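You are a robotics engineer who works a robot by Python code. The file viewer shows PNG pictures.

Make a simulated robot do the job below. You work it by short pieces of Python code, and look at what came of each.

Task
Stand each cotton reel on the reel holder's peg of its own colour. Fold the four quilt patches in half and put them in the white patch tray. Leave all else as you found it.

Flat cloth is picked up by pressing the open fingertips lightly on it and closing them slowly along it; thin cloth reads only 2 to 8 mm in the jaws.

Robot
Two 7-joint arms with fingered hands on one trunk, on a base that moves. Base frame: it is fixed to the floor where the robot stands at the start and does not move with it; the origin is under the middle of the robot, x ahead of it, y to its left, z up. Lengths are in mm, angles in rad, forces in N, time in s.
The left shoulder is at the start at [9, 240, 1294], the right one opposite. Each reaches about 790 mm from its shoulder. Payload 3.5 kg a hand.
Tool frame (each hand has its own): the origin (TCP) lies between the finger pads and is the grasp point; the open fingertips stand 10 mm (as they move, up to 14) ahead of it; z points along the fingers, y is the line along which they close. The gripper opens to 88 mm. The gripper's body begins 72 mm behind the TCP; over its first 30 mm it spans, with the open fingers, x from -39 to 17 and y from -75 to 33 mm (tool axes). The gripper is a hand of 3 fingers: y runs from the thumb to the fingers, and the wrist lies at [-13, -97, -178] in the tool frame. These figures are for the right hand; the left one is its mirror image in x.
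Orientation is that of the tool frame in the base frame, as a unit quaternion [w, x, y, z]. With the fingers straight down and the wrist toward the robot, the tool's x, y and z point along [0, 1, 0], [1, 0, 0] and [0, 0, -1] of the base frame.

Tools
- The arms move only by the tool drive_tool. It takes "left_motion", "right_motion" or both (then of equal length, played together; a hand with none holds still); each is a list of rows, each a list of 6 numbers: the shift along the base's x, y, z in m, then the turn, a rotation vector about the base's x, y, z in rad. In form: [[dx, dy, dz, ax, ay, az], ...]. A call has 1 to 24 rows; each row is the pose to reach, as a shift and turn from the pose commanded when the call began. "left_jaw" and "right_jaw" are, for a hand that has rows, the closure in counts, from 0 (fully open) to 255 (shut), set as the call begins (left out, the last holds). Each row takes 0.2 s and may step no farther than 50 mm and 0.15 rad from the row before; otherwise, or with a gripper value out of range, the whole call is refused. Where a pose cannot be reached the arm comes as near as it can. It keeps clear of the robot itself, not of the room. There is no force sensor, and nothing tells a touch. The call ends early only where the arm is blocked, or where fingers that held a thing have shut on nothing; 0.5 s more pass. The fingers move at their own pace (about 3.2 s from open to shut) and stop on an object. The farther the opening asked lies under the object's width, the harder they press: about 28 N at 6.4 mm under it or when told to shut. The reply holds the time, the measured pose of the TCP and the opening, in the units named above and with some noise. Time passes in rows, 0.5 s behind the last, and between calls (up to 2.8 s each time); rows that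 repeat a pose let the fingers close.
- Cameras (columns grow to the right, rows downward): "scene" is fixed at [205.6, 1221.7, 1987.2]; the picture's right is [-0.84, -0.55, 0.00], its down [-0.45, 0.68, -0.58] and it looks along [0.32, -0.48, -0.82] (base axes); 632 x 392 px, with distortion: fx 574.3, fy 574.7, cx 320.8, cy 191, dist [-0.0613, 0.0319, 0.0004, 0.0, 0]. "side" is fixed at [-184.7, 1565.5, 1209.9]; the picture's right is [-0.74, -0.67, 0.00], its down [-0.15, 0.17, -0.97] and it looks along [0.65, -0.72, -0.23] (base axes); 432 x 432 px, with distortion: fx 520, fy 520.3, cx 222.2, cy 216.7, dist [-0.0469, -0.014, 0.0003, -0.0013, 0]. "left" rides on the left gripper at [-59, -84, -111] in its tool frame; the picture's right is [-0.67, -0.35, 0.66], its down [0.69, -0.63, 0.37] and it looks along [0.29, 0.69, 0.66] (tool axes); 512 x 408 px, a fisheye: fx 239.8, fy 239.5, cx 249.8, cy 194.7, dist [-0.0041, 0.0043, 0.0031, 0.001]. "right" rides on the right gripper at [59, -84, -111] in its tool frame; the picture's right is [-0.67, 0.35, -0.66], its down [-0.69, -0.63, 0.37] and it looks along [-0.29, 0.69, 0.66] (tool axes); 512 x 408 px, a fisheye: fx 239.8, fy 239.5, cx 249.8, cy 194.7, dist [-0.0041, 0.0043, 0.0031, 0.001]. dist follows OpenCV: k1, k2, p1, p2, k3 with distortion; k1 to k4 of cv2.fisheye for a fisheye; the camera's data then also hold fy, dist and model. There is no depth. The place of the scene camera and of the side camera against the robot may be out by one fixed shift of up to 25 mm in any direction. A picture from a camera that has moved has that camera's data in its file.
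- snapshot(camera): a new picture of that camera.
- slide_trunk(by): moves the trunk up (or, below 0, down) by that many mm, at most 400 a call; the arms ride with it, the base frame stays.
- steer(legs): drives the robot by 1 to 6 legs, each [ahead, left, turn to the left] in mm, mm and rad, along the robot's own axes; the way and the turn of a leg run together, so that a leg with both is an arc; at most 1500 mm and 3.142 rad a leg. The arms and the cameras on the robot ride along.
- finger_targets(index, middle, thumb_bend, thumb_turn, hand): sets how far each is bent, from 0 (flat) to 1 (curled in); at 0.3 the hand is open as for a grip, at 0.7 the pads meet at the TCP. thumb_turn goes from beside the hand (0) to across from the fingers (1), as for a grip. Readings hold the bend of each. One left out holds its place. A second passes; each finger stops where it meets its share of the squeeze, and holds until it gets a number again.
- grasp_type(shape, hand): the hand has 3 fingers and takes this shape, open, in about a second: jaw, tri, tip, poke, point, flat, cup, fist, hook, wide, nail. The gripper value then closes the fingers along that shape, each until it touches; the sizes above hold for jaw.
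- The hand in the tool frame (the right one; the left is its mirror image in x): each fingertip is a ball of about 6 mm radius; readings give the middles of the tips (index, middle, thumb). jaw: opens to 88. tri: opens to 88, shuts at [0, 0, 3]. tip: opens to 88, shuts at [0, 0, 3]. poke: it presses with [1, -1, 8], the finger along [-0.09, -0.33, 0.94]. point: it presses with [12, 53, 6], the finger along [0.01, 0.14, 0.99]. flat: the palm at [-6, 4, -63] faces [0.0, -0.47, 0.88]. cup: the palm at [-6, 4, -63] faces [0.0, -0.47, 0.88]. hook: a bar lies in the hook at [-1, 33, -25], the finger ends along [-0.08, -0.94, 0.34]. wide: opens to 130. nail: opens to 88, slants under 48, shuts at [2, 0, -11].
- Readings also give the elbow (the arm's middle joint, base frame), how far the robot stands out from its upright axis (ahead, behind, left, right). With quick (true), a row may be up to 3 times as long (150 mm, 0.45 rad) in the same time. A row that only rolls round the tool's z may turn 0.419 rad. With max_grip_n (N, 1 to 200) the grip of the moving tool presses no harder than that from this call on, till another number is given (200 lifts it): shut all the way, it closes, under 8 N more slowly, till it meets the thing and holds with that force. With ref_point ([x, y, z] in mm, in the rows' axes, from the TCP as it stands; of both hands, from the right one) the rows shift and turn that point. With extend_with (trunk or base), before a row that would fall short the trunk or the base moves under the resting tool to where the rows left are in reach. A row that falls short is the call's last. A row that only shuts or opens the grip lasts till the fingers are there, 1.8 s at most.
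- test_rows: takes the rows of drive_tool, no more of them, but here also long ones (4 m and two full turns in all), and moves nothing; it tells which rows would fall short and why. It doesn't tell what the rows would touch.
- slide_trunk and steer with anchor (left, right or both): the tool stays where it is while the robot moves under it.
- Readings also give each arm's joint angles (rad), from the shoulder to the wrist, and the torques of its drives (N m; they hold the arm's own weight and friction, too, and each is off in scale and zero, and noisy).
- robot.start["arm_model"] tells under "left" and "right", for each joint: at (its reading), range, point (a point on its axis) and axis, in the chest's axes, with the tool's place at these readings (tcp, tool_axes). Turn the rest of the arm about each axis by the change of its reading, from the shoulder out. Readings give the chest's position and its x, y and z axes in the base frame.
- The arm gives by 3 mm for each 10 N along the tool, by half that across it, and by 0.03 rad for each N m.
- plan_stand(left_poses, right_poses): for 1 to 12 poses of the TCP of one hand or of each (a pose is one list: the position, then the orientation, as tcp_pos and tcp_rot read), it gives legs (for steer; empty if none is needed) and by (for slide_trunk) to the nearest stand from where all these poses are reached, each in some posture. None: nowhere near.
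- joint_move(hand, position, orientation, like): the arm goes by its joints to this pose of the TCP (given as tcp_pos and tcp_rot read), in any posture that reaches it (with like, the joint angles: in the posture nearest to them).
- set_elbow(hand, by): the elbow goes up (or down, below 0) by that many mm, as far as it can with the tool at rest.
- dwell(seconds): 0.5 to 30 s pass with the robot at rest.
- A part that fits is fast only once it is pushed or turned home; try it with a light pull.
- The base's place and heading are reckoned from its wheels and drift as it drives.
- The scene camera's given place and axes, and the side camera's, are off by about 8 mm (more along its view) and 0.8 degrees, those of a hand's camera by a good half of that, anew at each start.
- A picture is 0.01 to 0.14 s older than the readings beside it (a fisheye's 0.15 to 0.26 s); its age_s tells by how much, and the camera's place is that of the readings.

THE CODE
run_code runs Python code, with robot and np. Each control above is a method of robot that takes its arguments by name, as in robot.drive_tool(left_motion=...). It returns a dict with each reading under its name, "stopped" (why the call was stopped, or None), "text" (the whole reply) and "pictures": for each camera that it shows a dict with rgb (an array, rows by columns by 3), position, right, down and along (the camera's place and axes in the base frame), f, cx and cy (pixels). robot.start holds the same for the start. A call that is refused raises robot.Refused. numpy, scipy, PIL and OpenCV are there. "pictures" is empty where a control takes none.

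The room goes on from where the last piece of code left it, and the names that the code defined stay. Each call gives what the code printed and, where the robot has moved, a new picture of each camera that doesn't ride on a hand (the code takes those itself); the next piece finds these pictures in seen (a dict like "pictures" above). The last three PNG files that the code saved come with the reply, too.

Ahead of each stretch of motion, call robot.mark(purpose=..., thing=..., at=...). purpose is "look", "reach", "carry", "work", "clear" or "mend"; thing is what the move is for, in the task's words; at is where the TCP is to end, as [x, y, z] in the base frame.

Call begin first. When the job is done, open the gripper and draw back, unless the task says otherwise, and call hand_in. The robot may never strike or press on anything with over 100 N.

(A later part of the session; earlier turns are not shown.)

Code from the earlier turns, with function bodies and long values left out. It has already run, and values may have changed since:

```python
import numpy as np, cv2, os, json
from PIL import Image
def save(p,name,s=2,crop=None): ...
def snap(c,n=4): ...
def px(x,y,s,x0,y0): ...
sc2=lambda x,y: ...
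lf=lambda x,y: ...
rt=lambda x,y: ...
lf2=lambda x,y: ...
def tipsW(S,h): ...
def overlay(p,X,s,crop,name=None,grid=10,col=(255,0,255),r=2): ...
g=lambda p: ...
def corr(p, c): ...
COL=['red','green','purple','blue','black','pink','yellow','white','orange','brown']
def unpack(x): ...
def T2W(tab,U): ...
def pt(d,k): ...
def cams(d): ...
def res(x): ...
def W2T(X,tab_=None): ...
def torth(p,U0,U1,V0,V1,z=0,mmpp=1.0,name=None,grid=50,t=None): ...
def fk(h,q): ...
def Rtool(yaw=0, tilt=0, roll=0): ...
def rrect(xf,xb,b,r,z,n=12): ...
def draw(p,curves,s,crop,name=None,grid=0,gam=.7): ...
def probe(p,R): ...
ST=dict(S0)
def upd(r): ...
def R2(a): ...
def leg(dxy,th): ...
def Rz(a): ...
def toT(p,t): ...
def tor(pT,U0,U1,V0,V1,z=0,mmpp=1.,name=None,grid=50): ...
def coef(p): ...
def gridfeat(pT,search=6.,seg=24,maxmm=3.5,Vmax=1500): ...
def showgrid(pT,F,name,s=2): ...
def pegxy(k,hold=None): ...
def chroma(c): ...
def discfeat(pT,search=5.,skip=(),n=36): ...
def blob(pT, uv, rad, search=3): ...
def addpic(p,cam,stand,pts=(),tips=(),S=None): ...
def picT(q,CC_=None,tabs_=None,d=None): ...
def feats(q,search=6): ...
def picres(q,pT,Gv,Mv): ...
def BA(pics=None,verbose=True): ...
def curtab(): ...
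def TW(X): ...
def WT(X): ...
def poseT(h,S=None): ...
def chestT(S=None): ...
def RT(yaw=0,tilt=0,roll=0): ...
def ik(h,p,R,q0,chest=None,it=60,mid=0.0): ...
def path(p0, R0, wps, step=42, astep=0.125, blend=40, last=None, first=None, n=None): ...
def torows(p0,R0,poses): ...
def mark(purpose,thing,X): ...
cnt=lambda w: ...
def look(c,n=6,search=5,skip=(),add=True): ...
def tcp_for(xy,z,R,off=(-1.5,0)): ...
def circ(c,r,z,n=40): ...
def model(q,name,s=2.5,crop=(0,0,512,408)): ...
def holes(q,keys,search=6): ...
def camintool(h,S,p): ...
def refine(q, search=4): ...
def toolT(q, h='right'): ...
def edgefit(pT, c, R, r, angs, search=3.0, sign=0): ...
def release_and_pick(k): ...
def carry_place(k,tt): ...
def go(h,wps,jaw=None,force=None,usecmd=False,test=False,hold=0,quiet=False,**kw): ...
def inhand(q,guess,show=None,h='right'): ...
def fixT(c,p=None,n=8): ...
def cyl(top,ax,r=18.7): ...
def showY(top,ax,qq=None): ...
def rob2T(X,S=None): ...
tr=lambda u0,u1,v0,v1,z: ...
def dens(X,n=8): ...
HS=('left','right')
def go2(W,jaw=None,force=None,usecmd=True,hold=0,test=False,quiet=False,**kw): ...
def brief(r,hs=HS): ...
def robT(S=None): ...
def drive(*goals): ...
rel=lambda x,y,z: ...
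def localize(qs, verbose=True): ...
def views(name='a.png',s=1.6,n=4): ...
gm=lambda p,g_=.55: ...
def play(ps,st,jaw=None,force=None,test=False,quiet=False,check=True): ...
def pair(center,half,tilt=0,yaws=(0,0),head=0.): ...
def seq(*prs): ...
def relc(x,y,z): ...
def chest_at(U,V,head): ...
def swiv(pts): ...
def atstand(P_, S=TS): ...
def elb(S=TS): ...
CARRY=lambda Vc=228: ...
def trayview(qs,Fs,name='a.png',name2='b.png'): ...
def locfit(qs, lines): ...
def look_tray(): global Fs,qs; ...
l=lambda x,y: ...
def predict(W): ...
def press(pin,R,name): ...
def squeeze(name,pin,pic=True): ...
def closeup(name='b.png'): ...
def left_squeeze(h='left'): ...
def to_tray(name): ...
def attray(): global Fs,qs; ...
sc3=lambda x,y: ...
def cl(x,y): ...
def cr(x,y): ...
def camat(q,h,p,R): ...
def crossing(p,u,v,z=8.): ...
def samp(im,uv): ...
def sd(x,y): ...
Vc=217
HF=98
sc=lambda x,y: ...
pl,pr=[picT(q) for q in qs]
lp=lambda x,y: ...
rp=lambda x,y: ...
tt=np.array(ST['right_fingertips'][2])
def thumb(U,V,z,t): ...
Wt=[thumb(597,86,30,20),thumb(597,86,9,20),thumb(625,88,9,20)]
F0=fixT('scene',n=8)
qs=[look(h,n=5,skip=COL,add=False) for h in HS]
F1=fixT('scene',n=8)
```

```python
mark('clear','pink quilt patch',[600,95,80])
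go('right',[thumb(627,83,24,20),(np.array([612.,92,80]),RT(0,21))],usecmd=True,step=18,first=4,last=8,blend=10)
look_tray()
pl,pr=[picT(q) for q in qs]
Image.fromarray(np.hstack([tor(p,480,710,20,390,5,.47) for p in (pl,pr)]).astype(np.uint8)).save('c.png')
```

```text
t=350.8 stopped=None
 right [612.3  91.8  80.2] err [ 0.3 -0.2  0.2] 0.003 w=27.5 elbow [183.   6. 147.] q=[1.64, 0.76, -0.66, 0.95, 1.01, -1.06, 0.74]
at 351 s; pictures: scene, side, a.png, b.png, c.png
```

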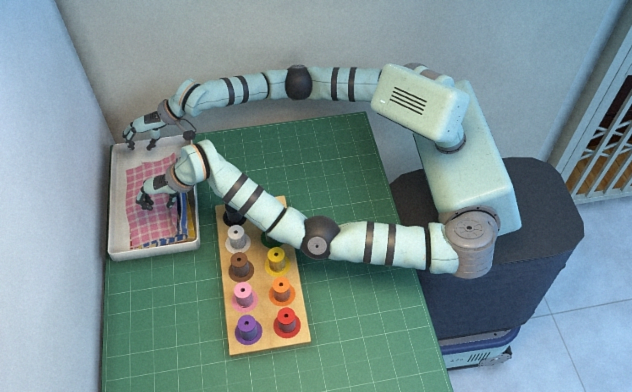

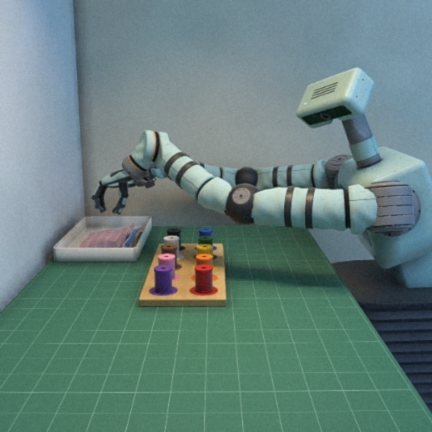

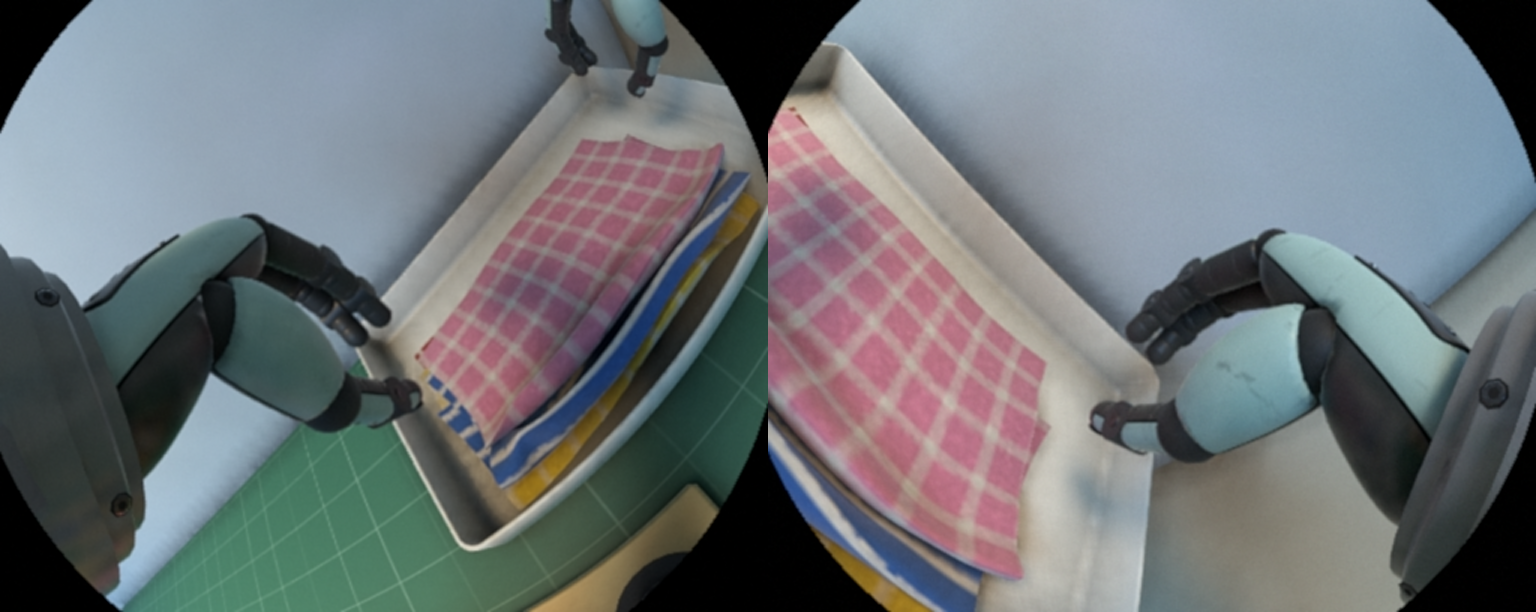

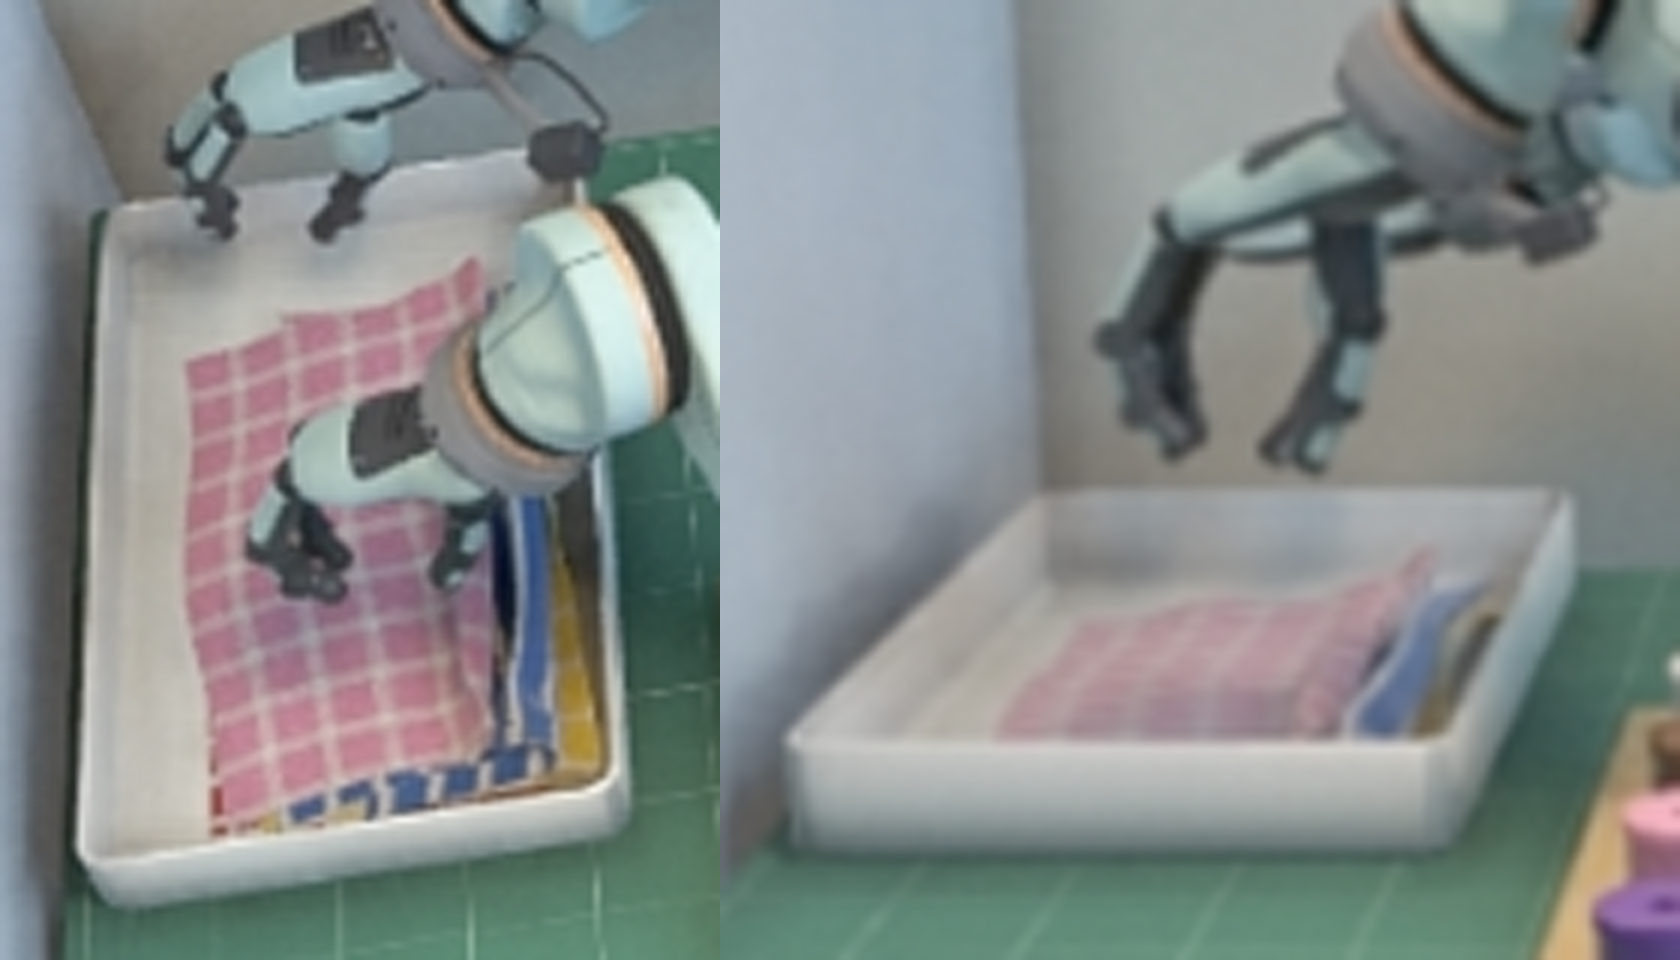

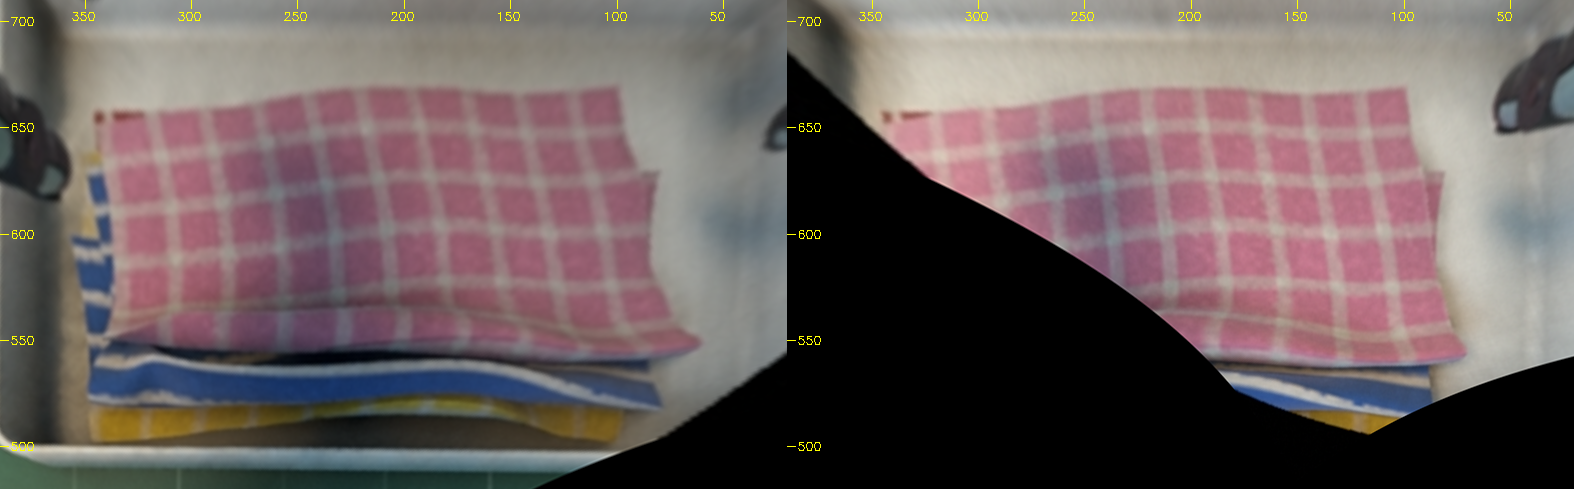

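```python
lp=lambda x,y:(x/1.5-.5,y/1.5-.5); rp=lambda x,y:((x-768)/1.5-.5,y/1.5-.5)
print('crest end',tri([(pl,lp(724,144)),(pr,rp(1023,577))])); print('blue end',tri([(pl,lp(751,174)),(pr,rp(975,640))])[0])
mark('work','pink quilt patch (smooth the fold)',thumb(526,108,26,2)[0])
go('right',[thumb(572,108,30,10),thumb(548,108,29,5),thumb(526,108,26,2)],usecmd=True,step=16,first=8,last=4,blend=[12,6])
print(WT(tipsW(ST,'right')).round(1))
mark('clear','pink quilt patch',[560,119,125])
go('right',[thumb(527,110,62,2),(np.array([560.,119,125]),RT(0,8))],usecmd=True,step=26,first=8,last=10,blend=20)
look_tray()
pl,pr=[picT(q) for q in qs]
Image.fromarray(np.hstack([tor(p,480,710,20,390,5,.47) for p in (pl,pr)]).astype(np.uint8)).save('c.png')
```

```text
crest end (array([537.2,  83.8,  28.9]), [[-0.4, -0.1], [-0.0, 0.8]])
blue end [511.   92.   21.1]
t=353.0 stopped=None
 right [547.  107.8  30.2] err [ 0.2 -0.1  0.2] 0.006 w=27.5 elbow [178.  -1. 134.] q=[1.58, 0.76, -0.65, 1.08, 1.27, -1.49, 0.89]
[[566.9 113.1  28.6]
 [565.9  99.1  28.3]
 [525.5 107.9  26.4]]
t=354.6 stopped=None
 right [560.3 119.4 125.4] err [0.3 0.4 0.4] 0.003 w=27.5 elbow [189.  12. 177.] q=[1.74, 0.76, -0.61, 1.04, 1.28, -1.56, 0.9]
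at 355 s; pictures: scene, side, a.png, b.png, c.png
```

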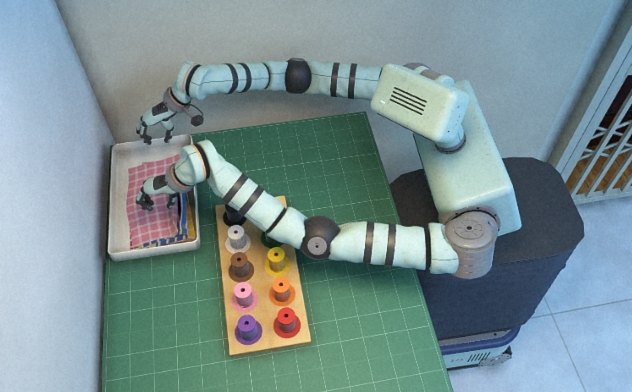

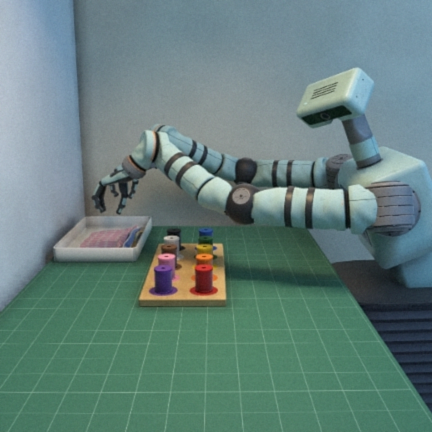

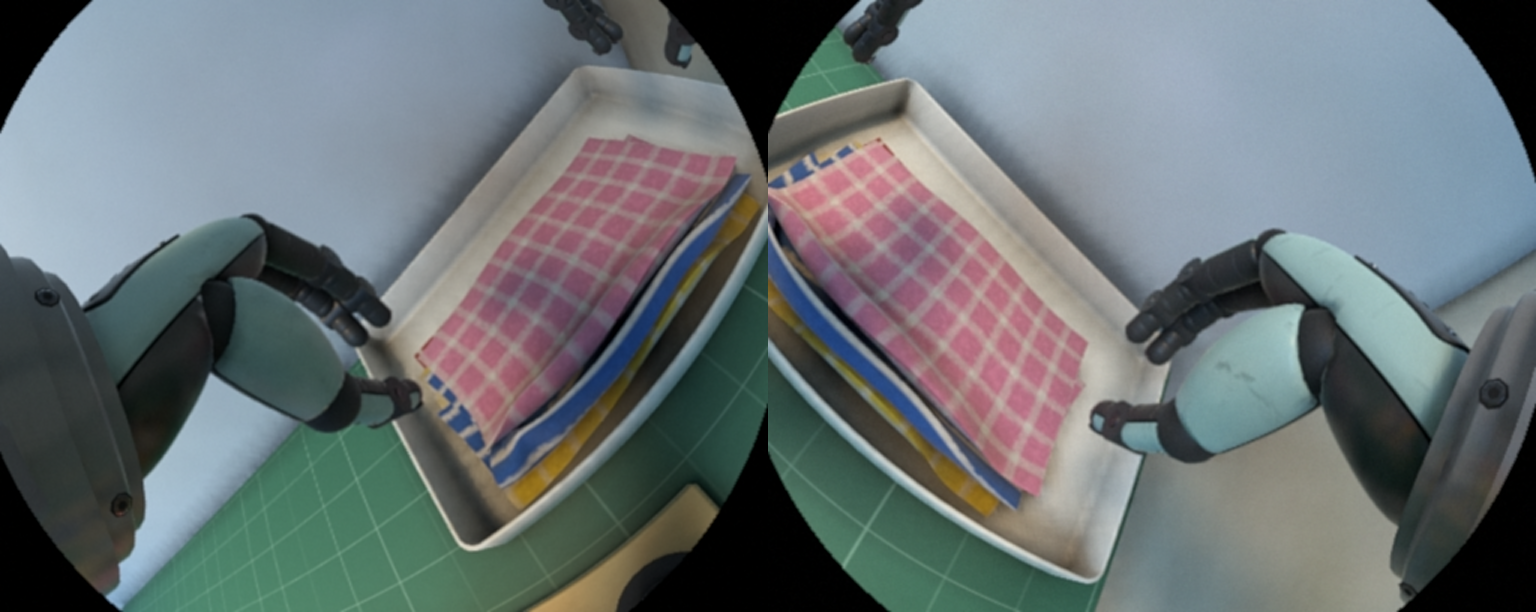

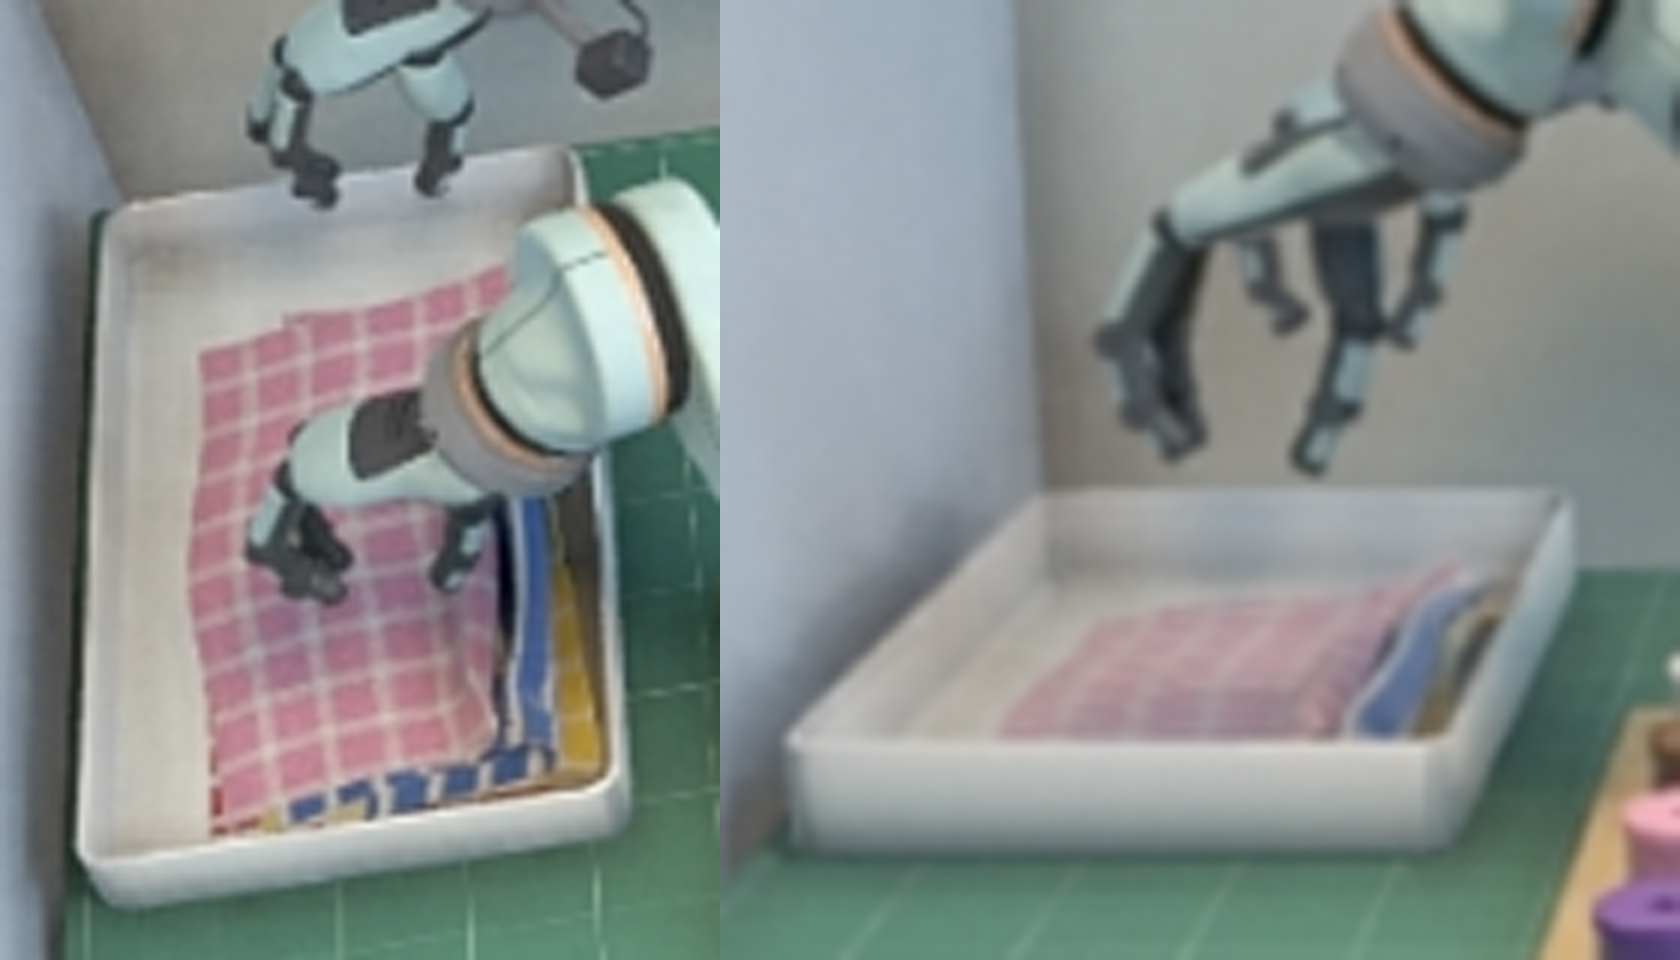

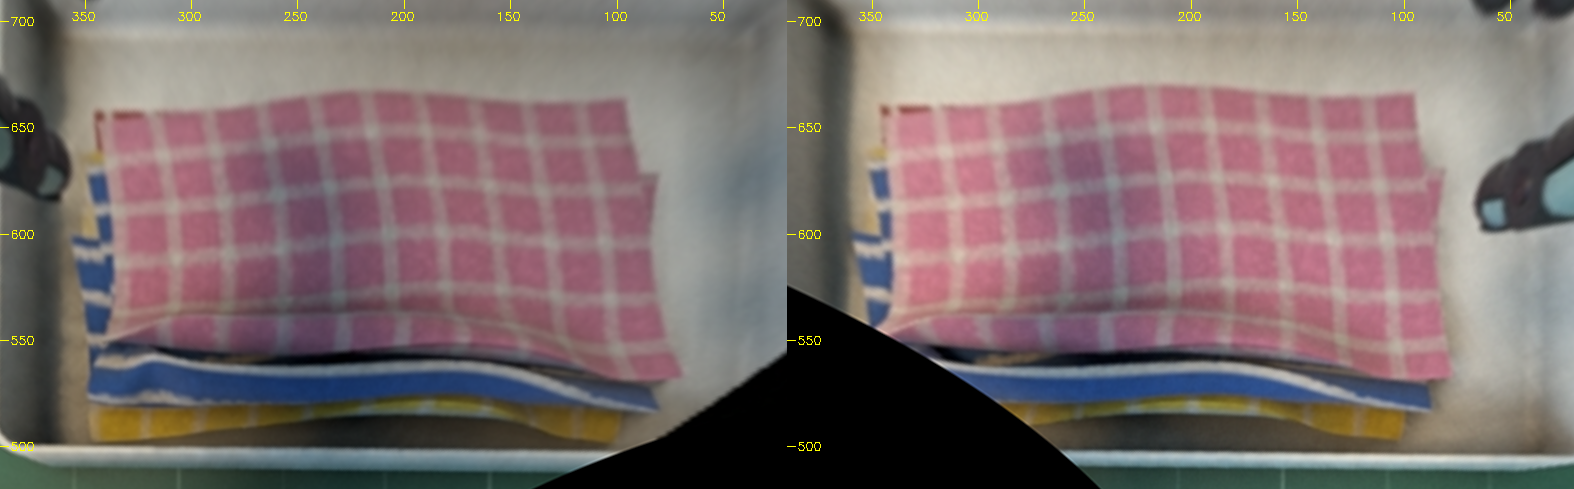

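```python
Image.fromarray(np.hstack([tor(pl,530,680,270,370,6,.2,grid=20),tor(pr,530,680,270,370,6,.2,grid=20)]).astype(np.uint8)).save('c.png')
mark('clear','white patch tray',[250,135,200])
W=seq(pair((552,Vc+6,200),HF,14,(-8,0)))
predict(W)
go2(W,jaw=0,force=200,step=20,first=8,last=8)
c_=robT(); drive((c_[0]-310,c_[1]+25,np.degrees(c_[2])))
Fs={c:fixT(c,n=10) for c in ['scene','side']}
save(gm(Fs['scene'],.85),'a.png',5,(95,120,335,370))
save(gm(Fs['side'],.75),'b.png',7,(40,195,250,320));
print(ST['left_gripper_width'],ST['right_gripper_width'])
```

```text
left elbow [230. 506. 196.] err 0.0 margin 0.66
right elbow [193.   7. 201.] err 0.0 margin 1.08
t=356.1 stopped=None
 left [551.7 322.  199.8] err [-0.3  1.  -0.2] 0.004 w=85.3 elbow [223. 507. 200.] q=[1.94, 0.25, -0.31, 0.87, 0.82, -1.74, 1.03]
 right [552.2 125.1 200.2] err [0.2 0.1 0.2] 0.002 w=82.6 elbow [186.   7. 207.] q=[1.83, 0.81, -0.61, 1.12, 1.3, -1.62, 0.96]
robot at [-537.5  387.7] -3.95
t=358.8 stopped=None
 left [240.7 337.4 199. ] w=85.3 elbow [-86. 527. 200.] q=[1.94, 0.25, -0.31, 0.86, 0.82, -1.73, 1.02]
 right [238.3 140.4 199.3] w=82.6 elbow [-130.   27.  207.] q=[1.83, 0.81, -0.61, 1.12, 1.3, -1.62, 0.96]
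85.3 82.6
at 359 s; pictures: scene, side, c.png, a.png, b.png
```

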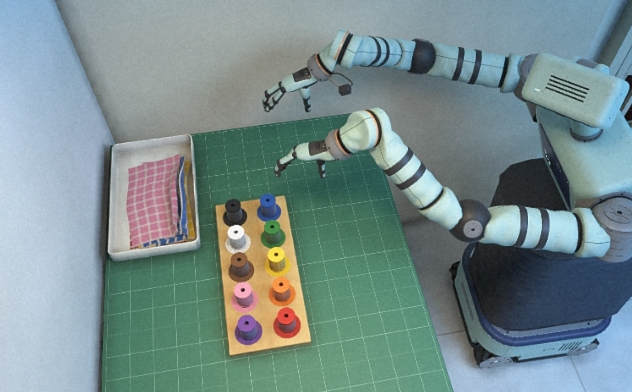

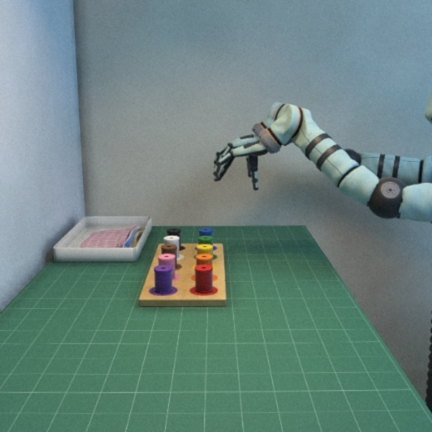

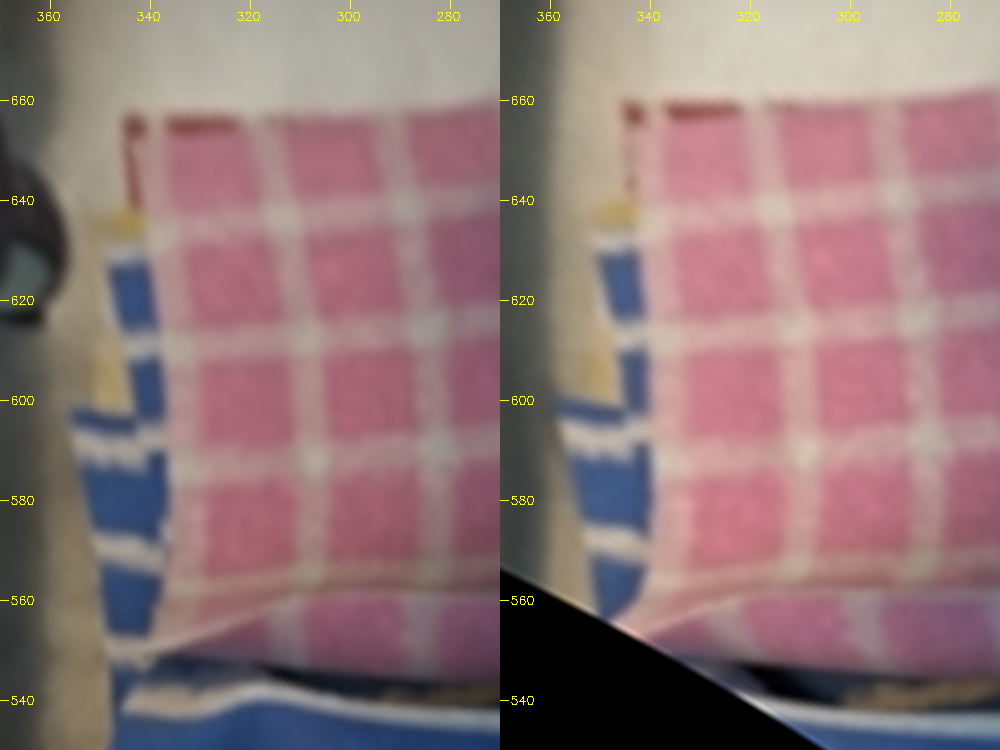

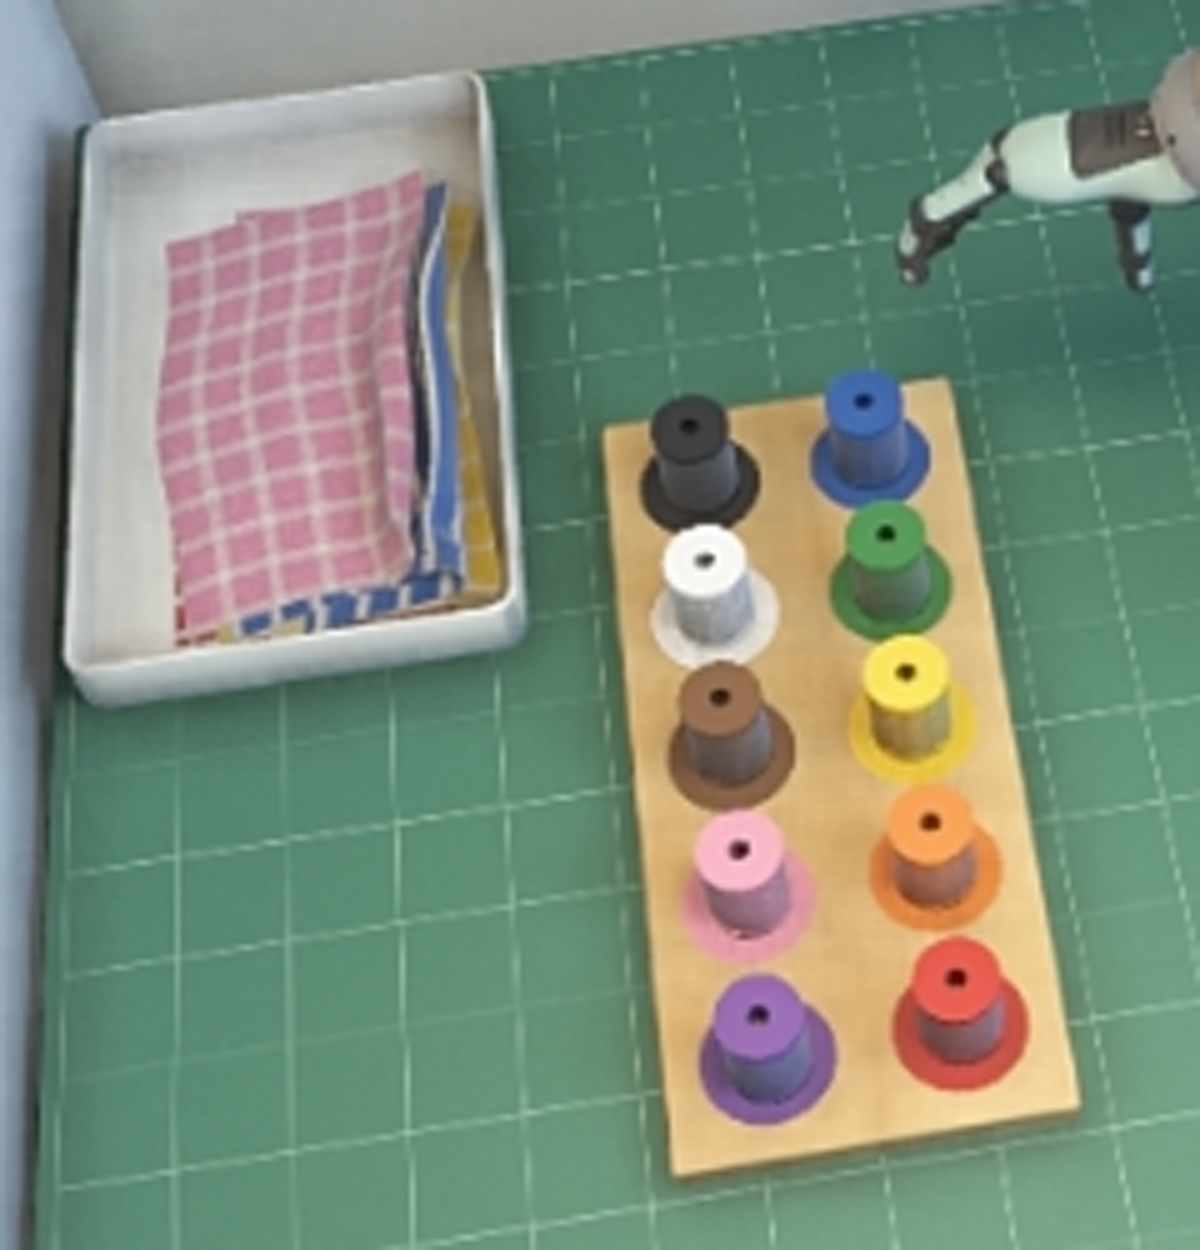

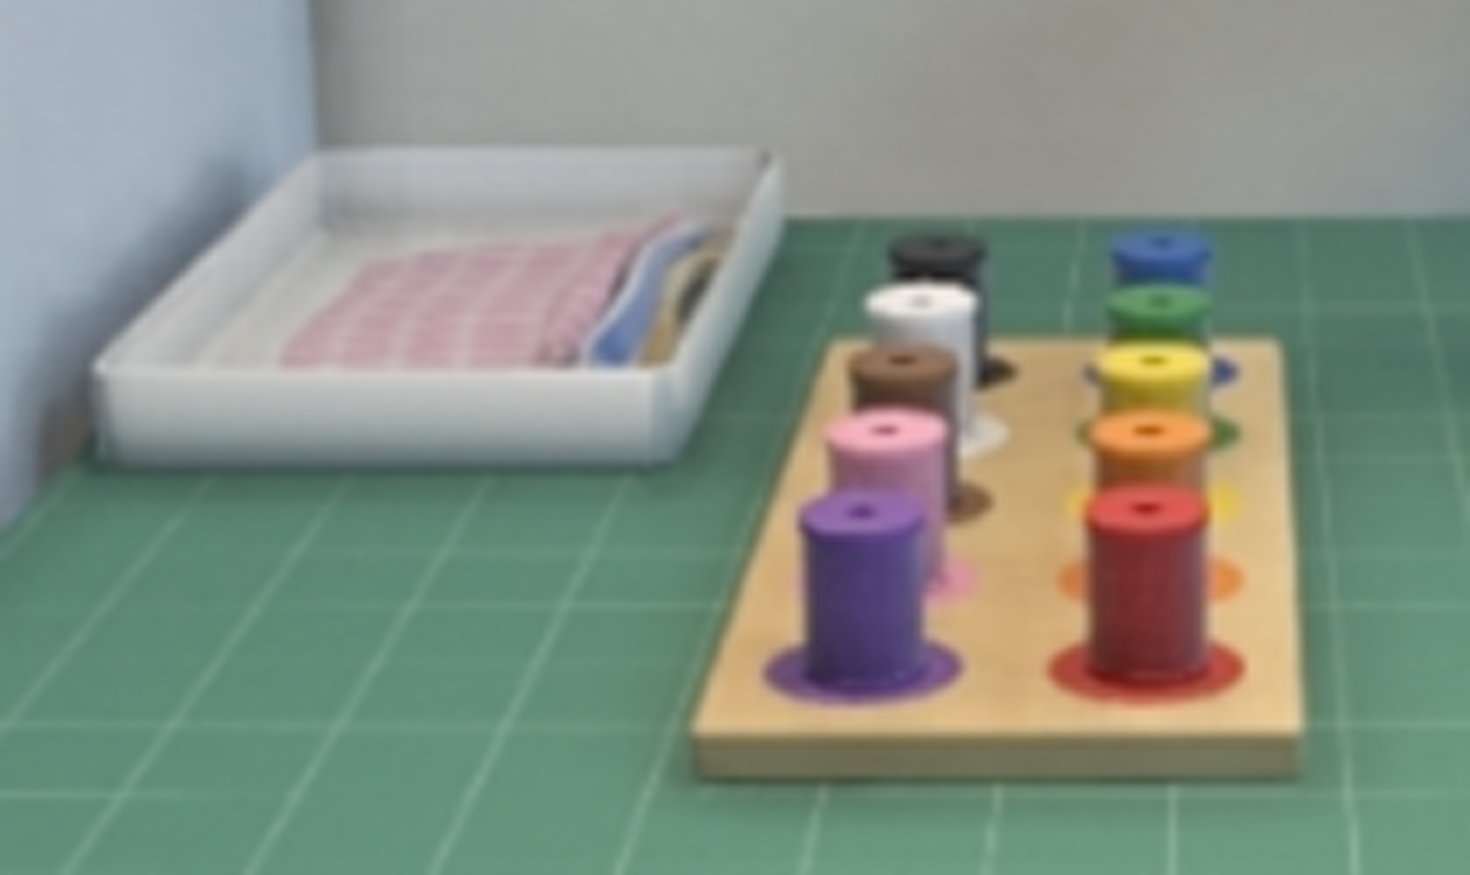

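Request:
hand_in()

```text
Handed in.
```

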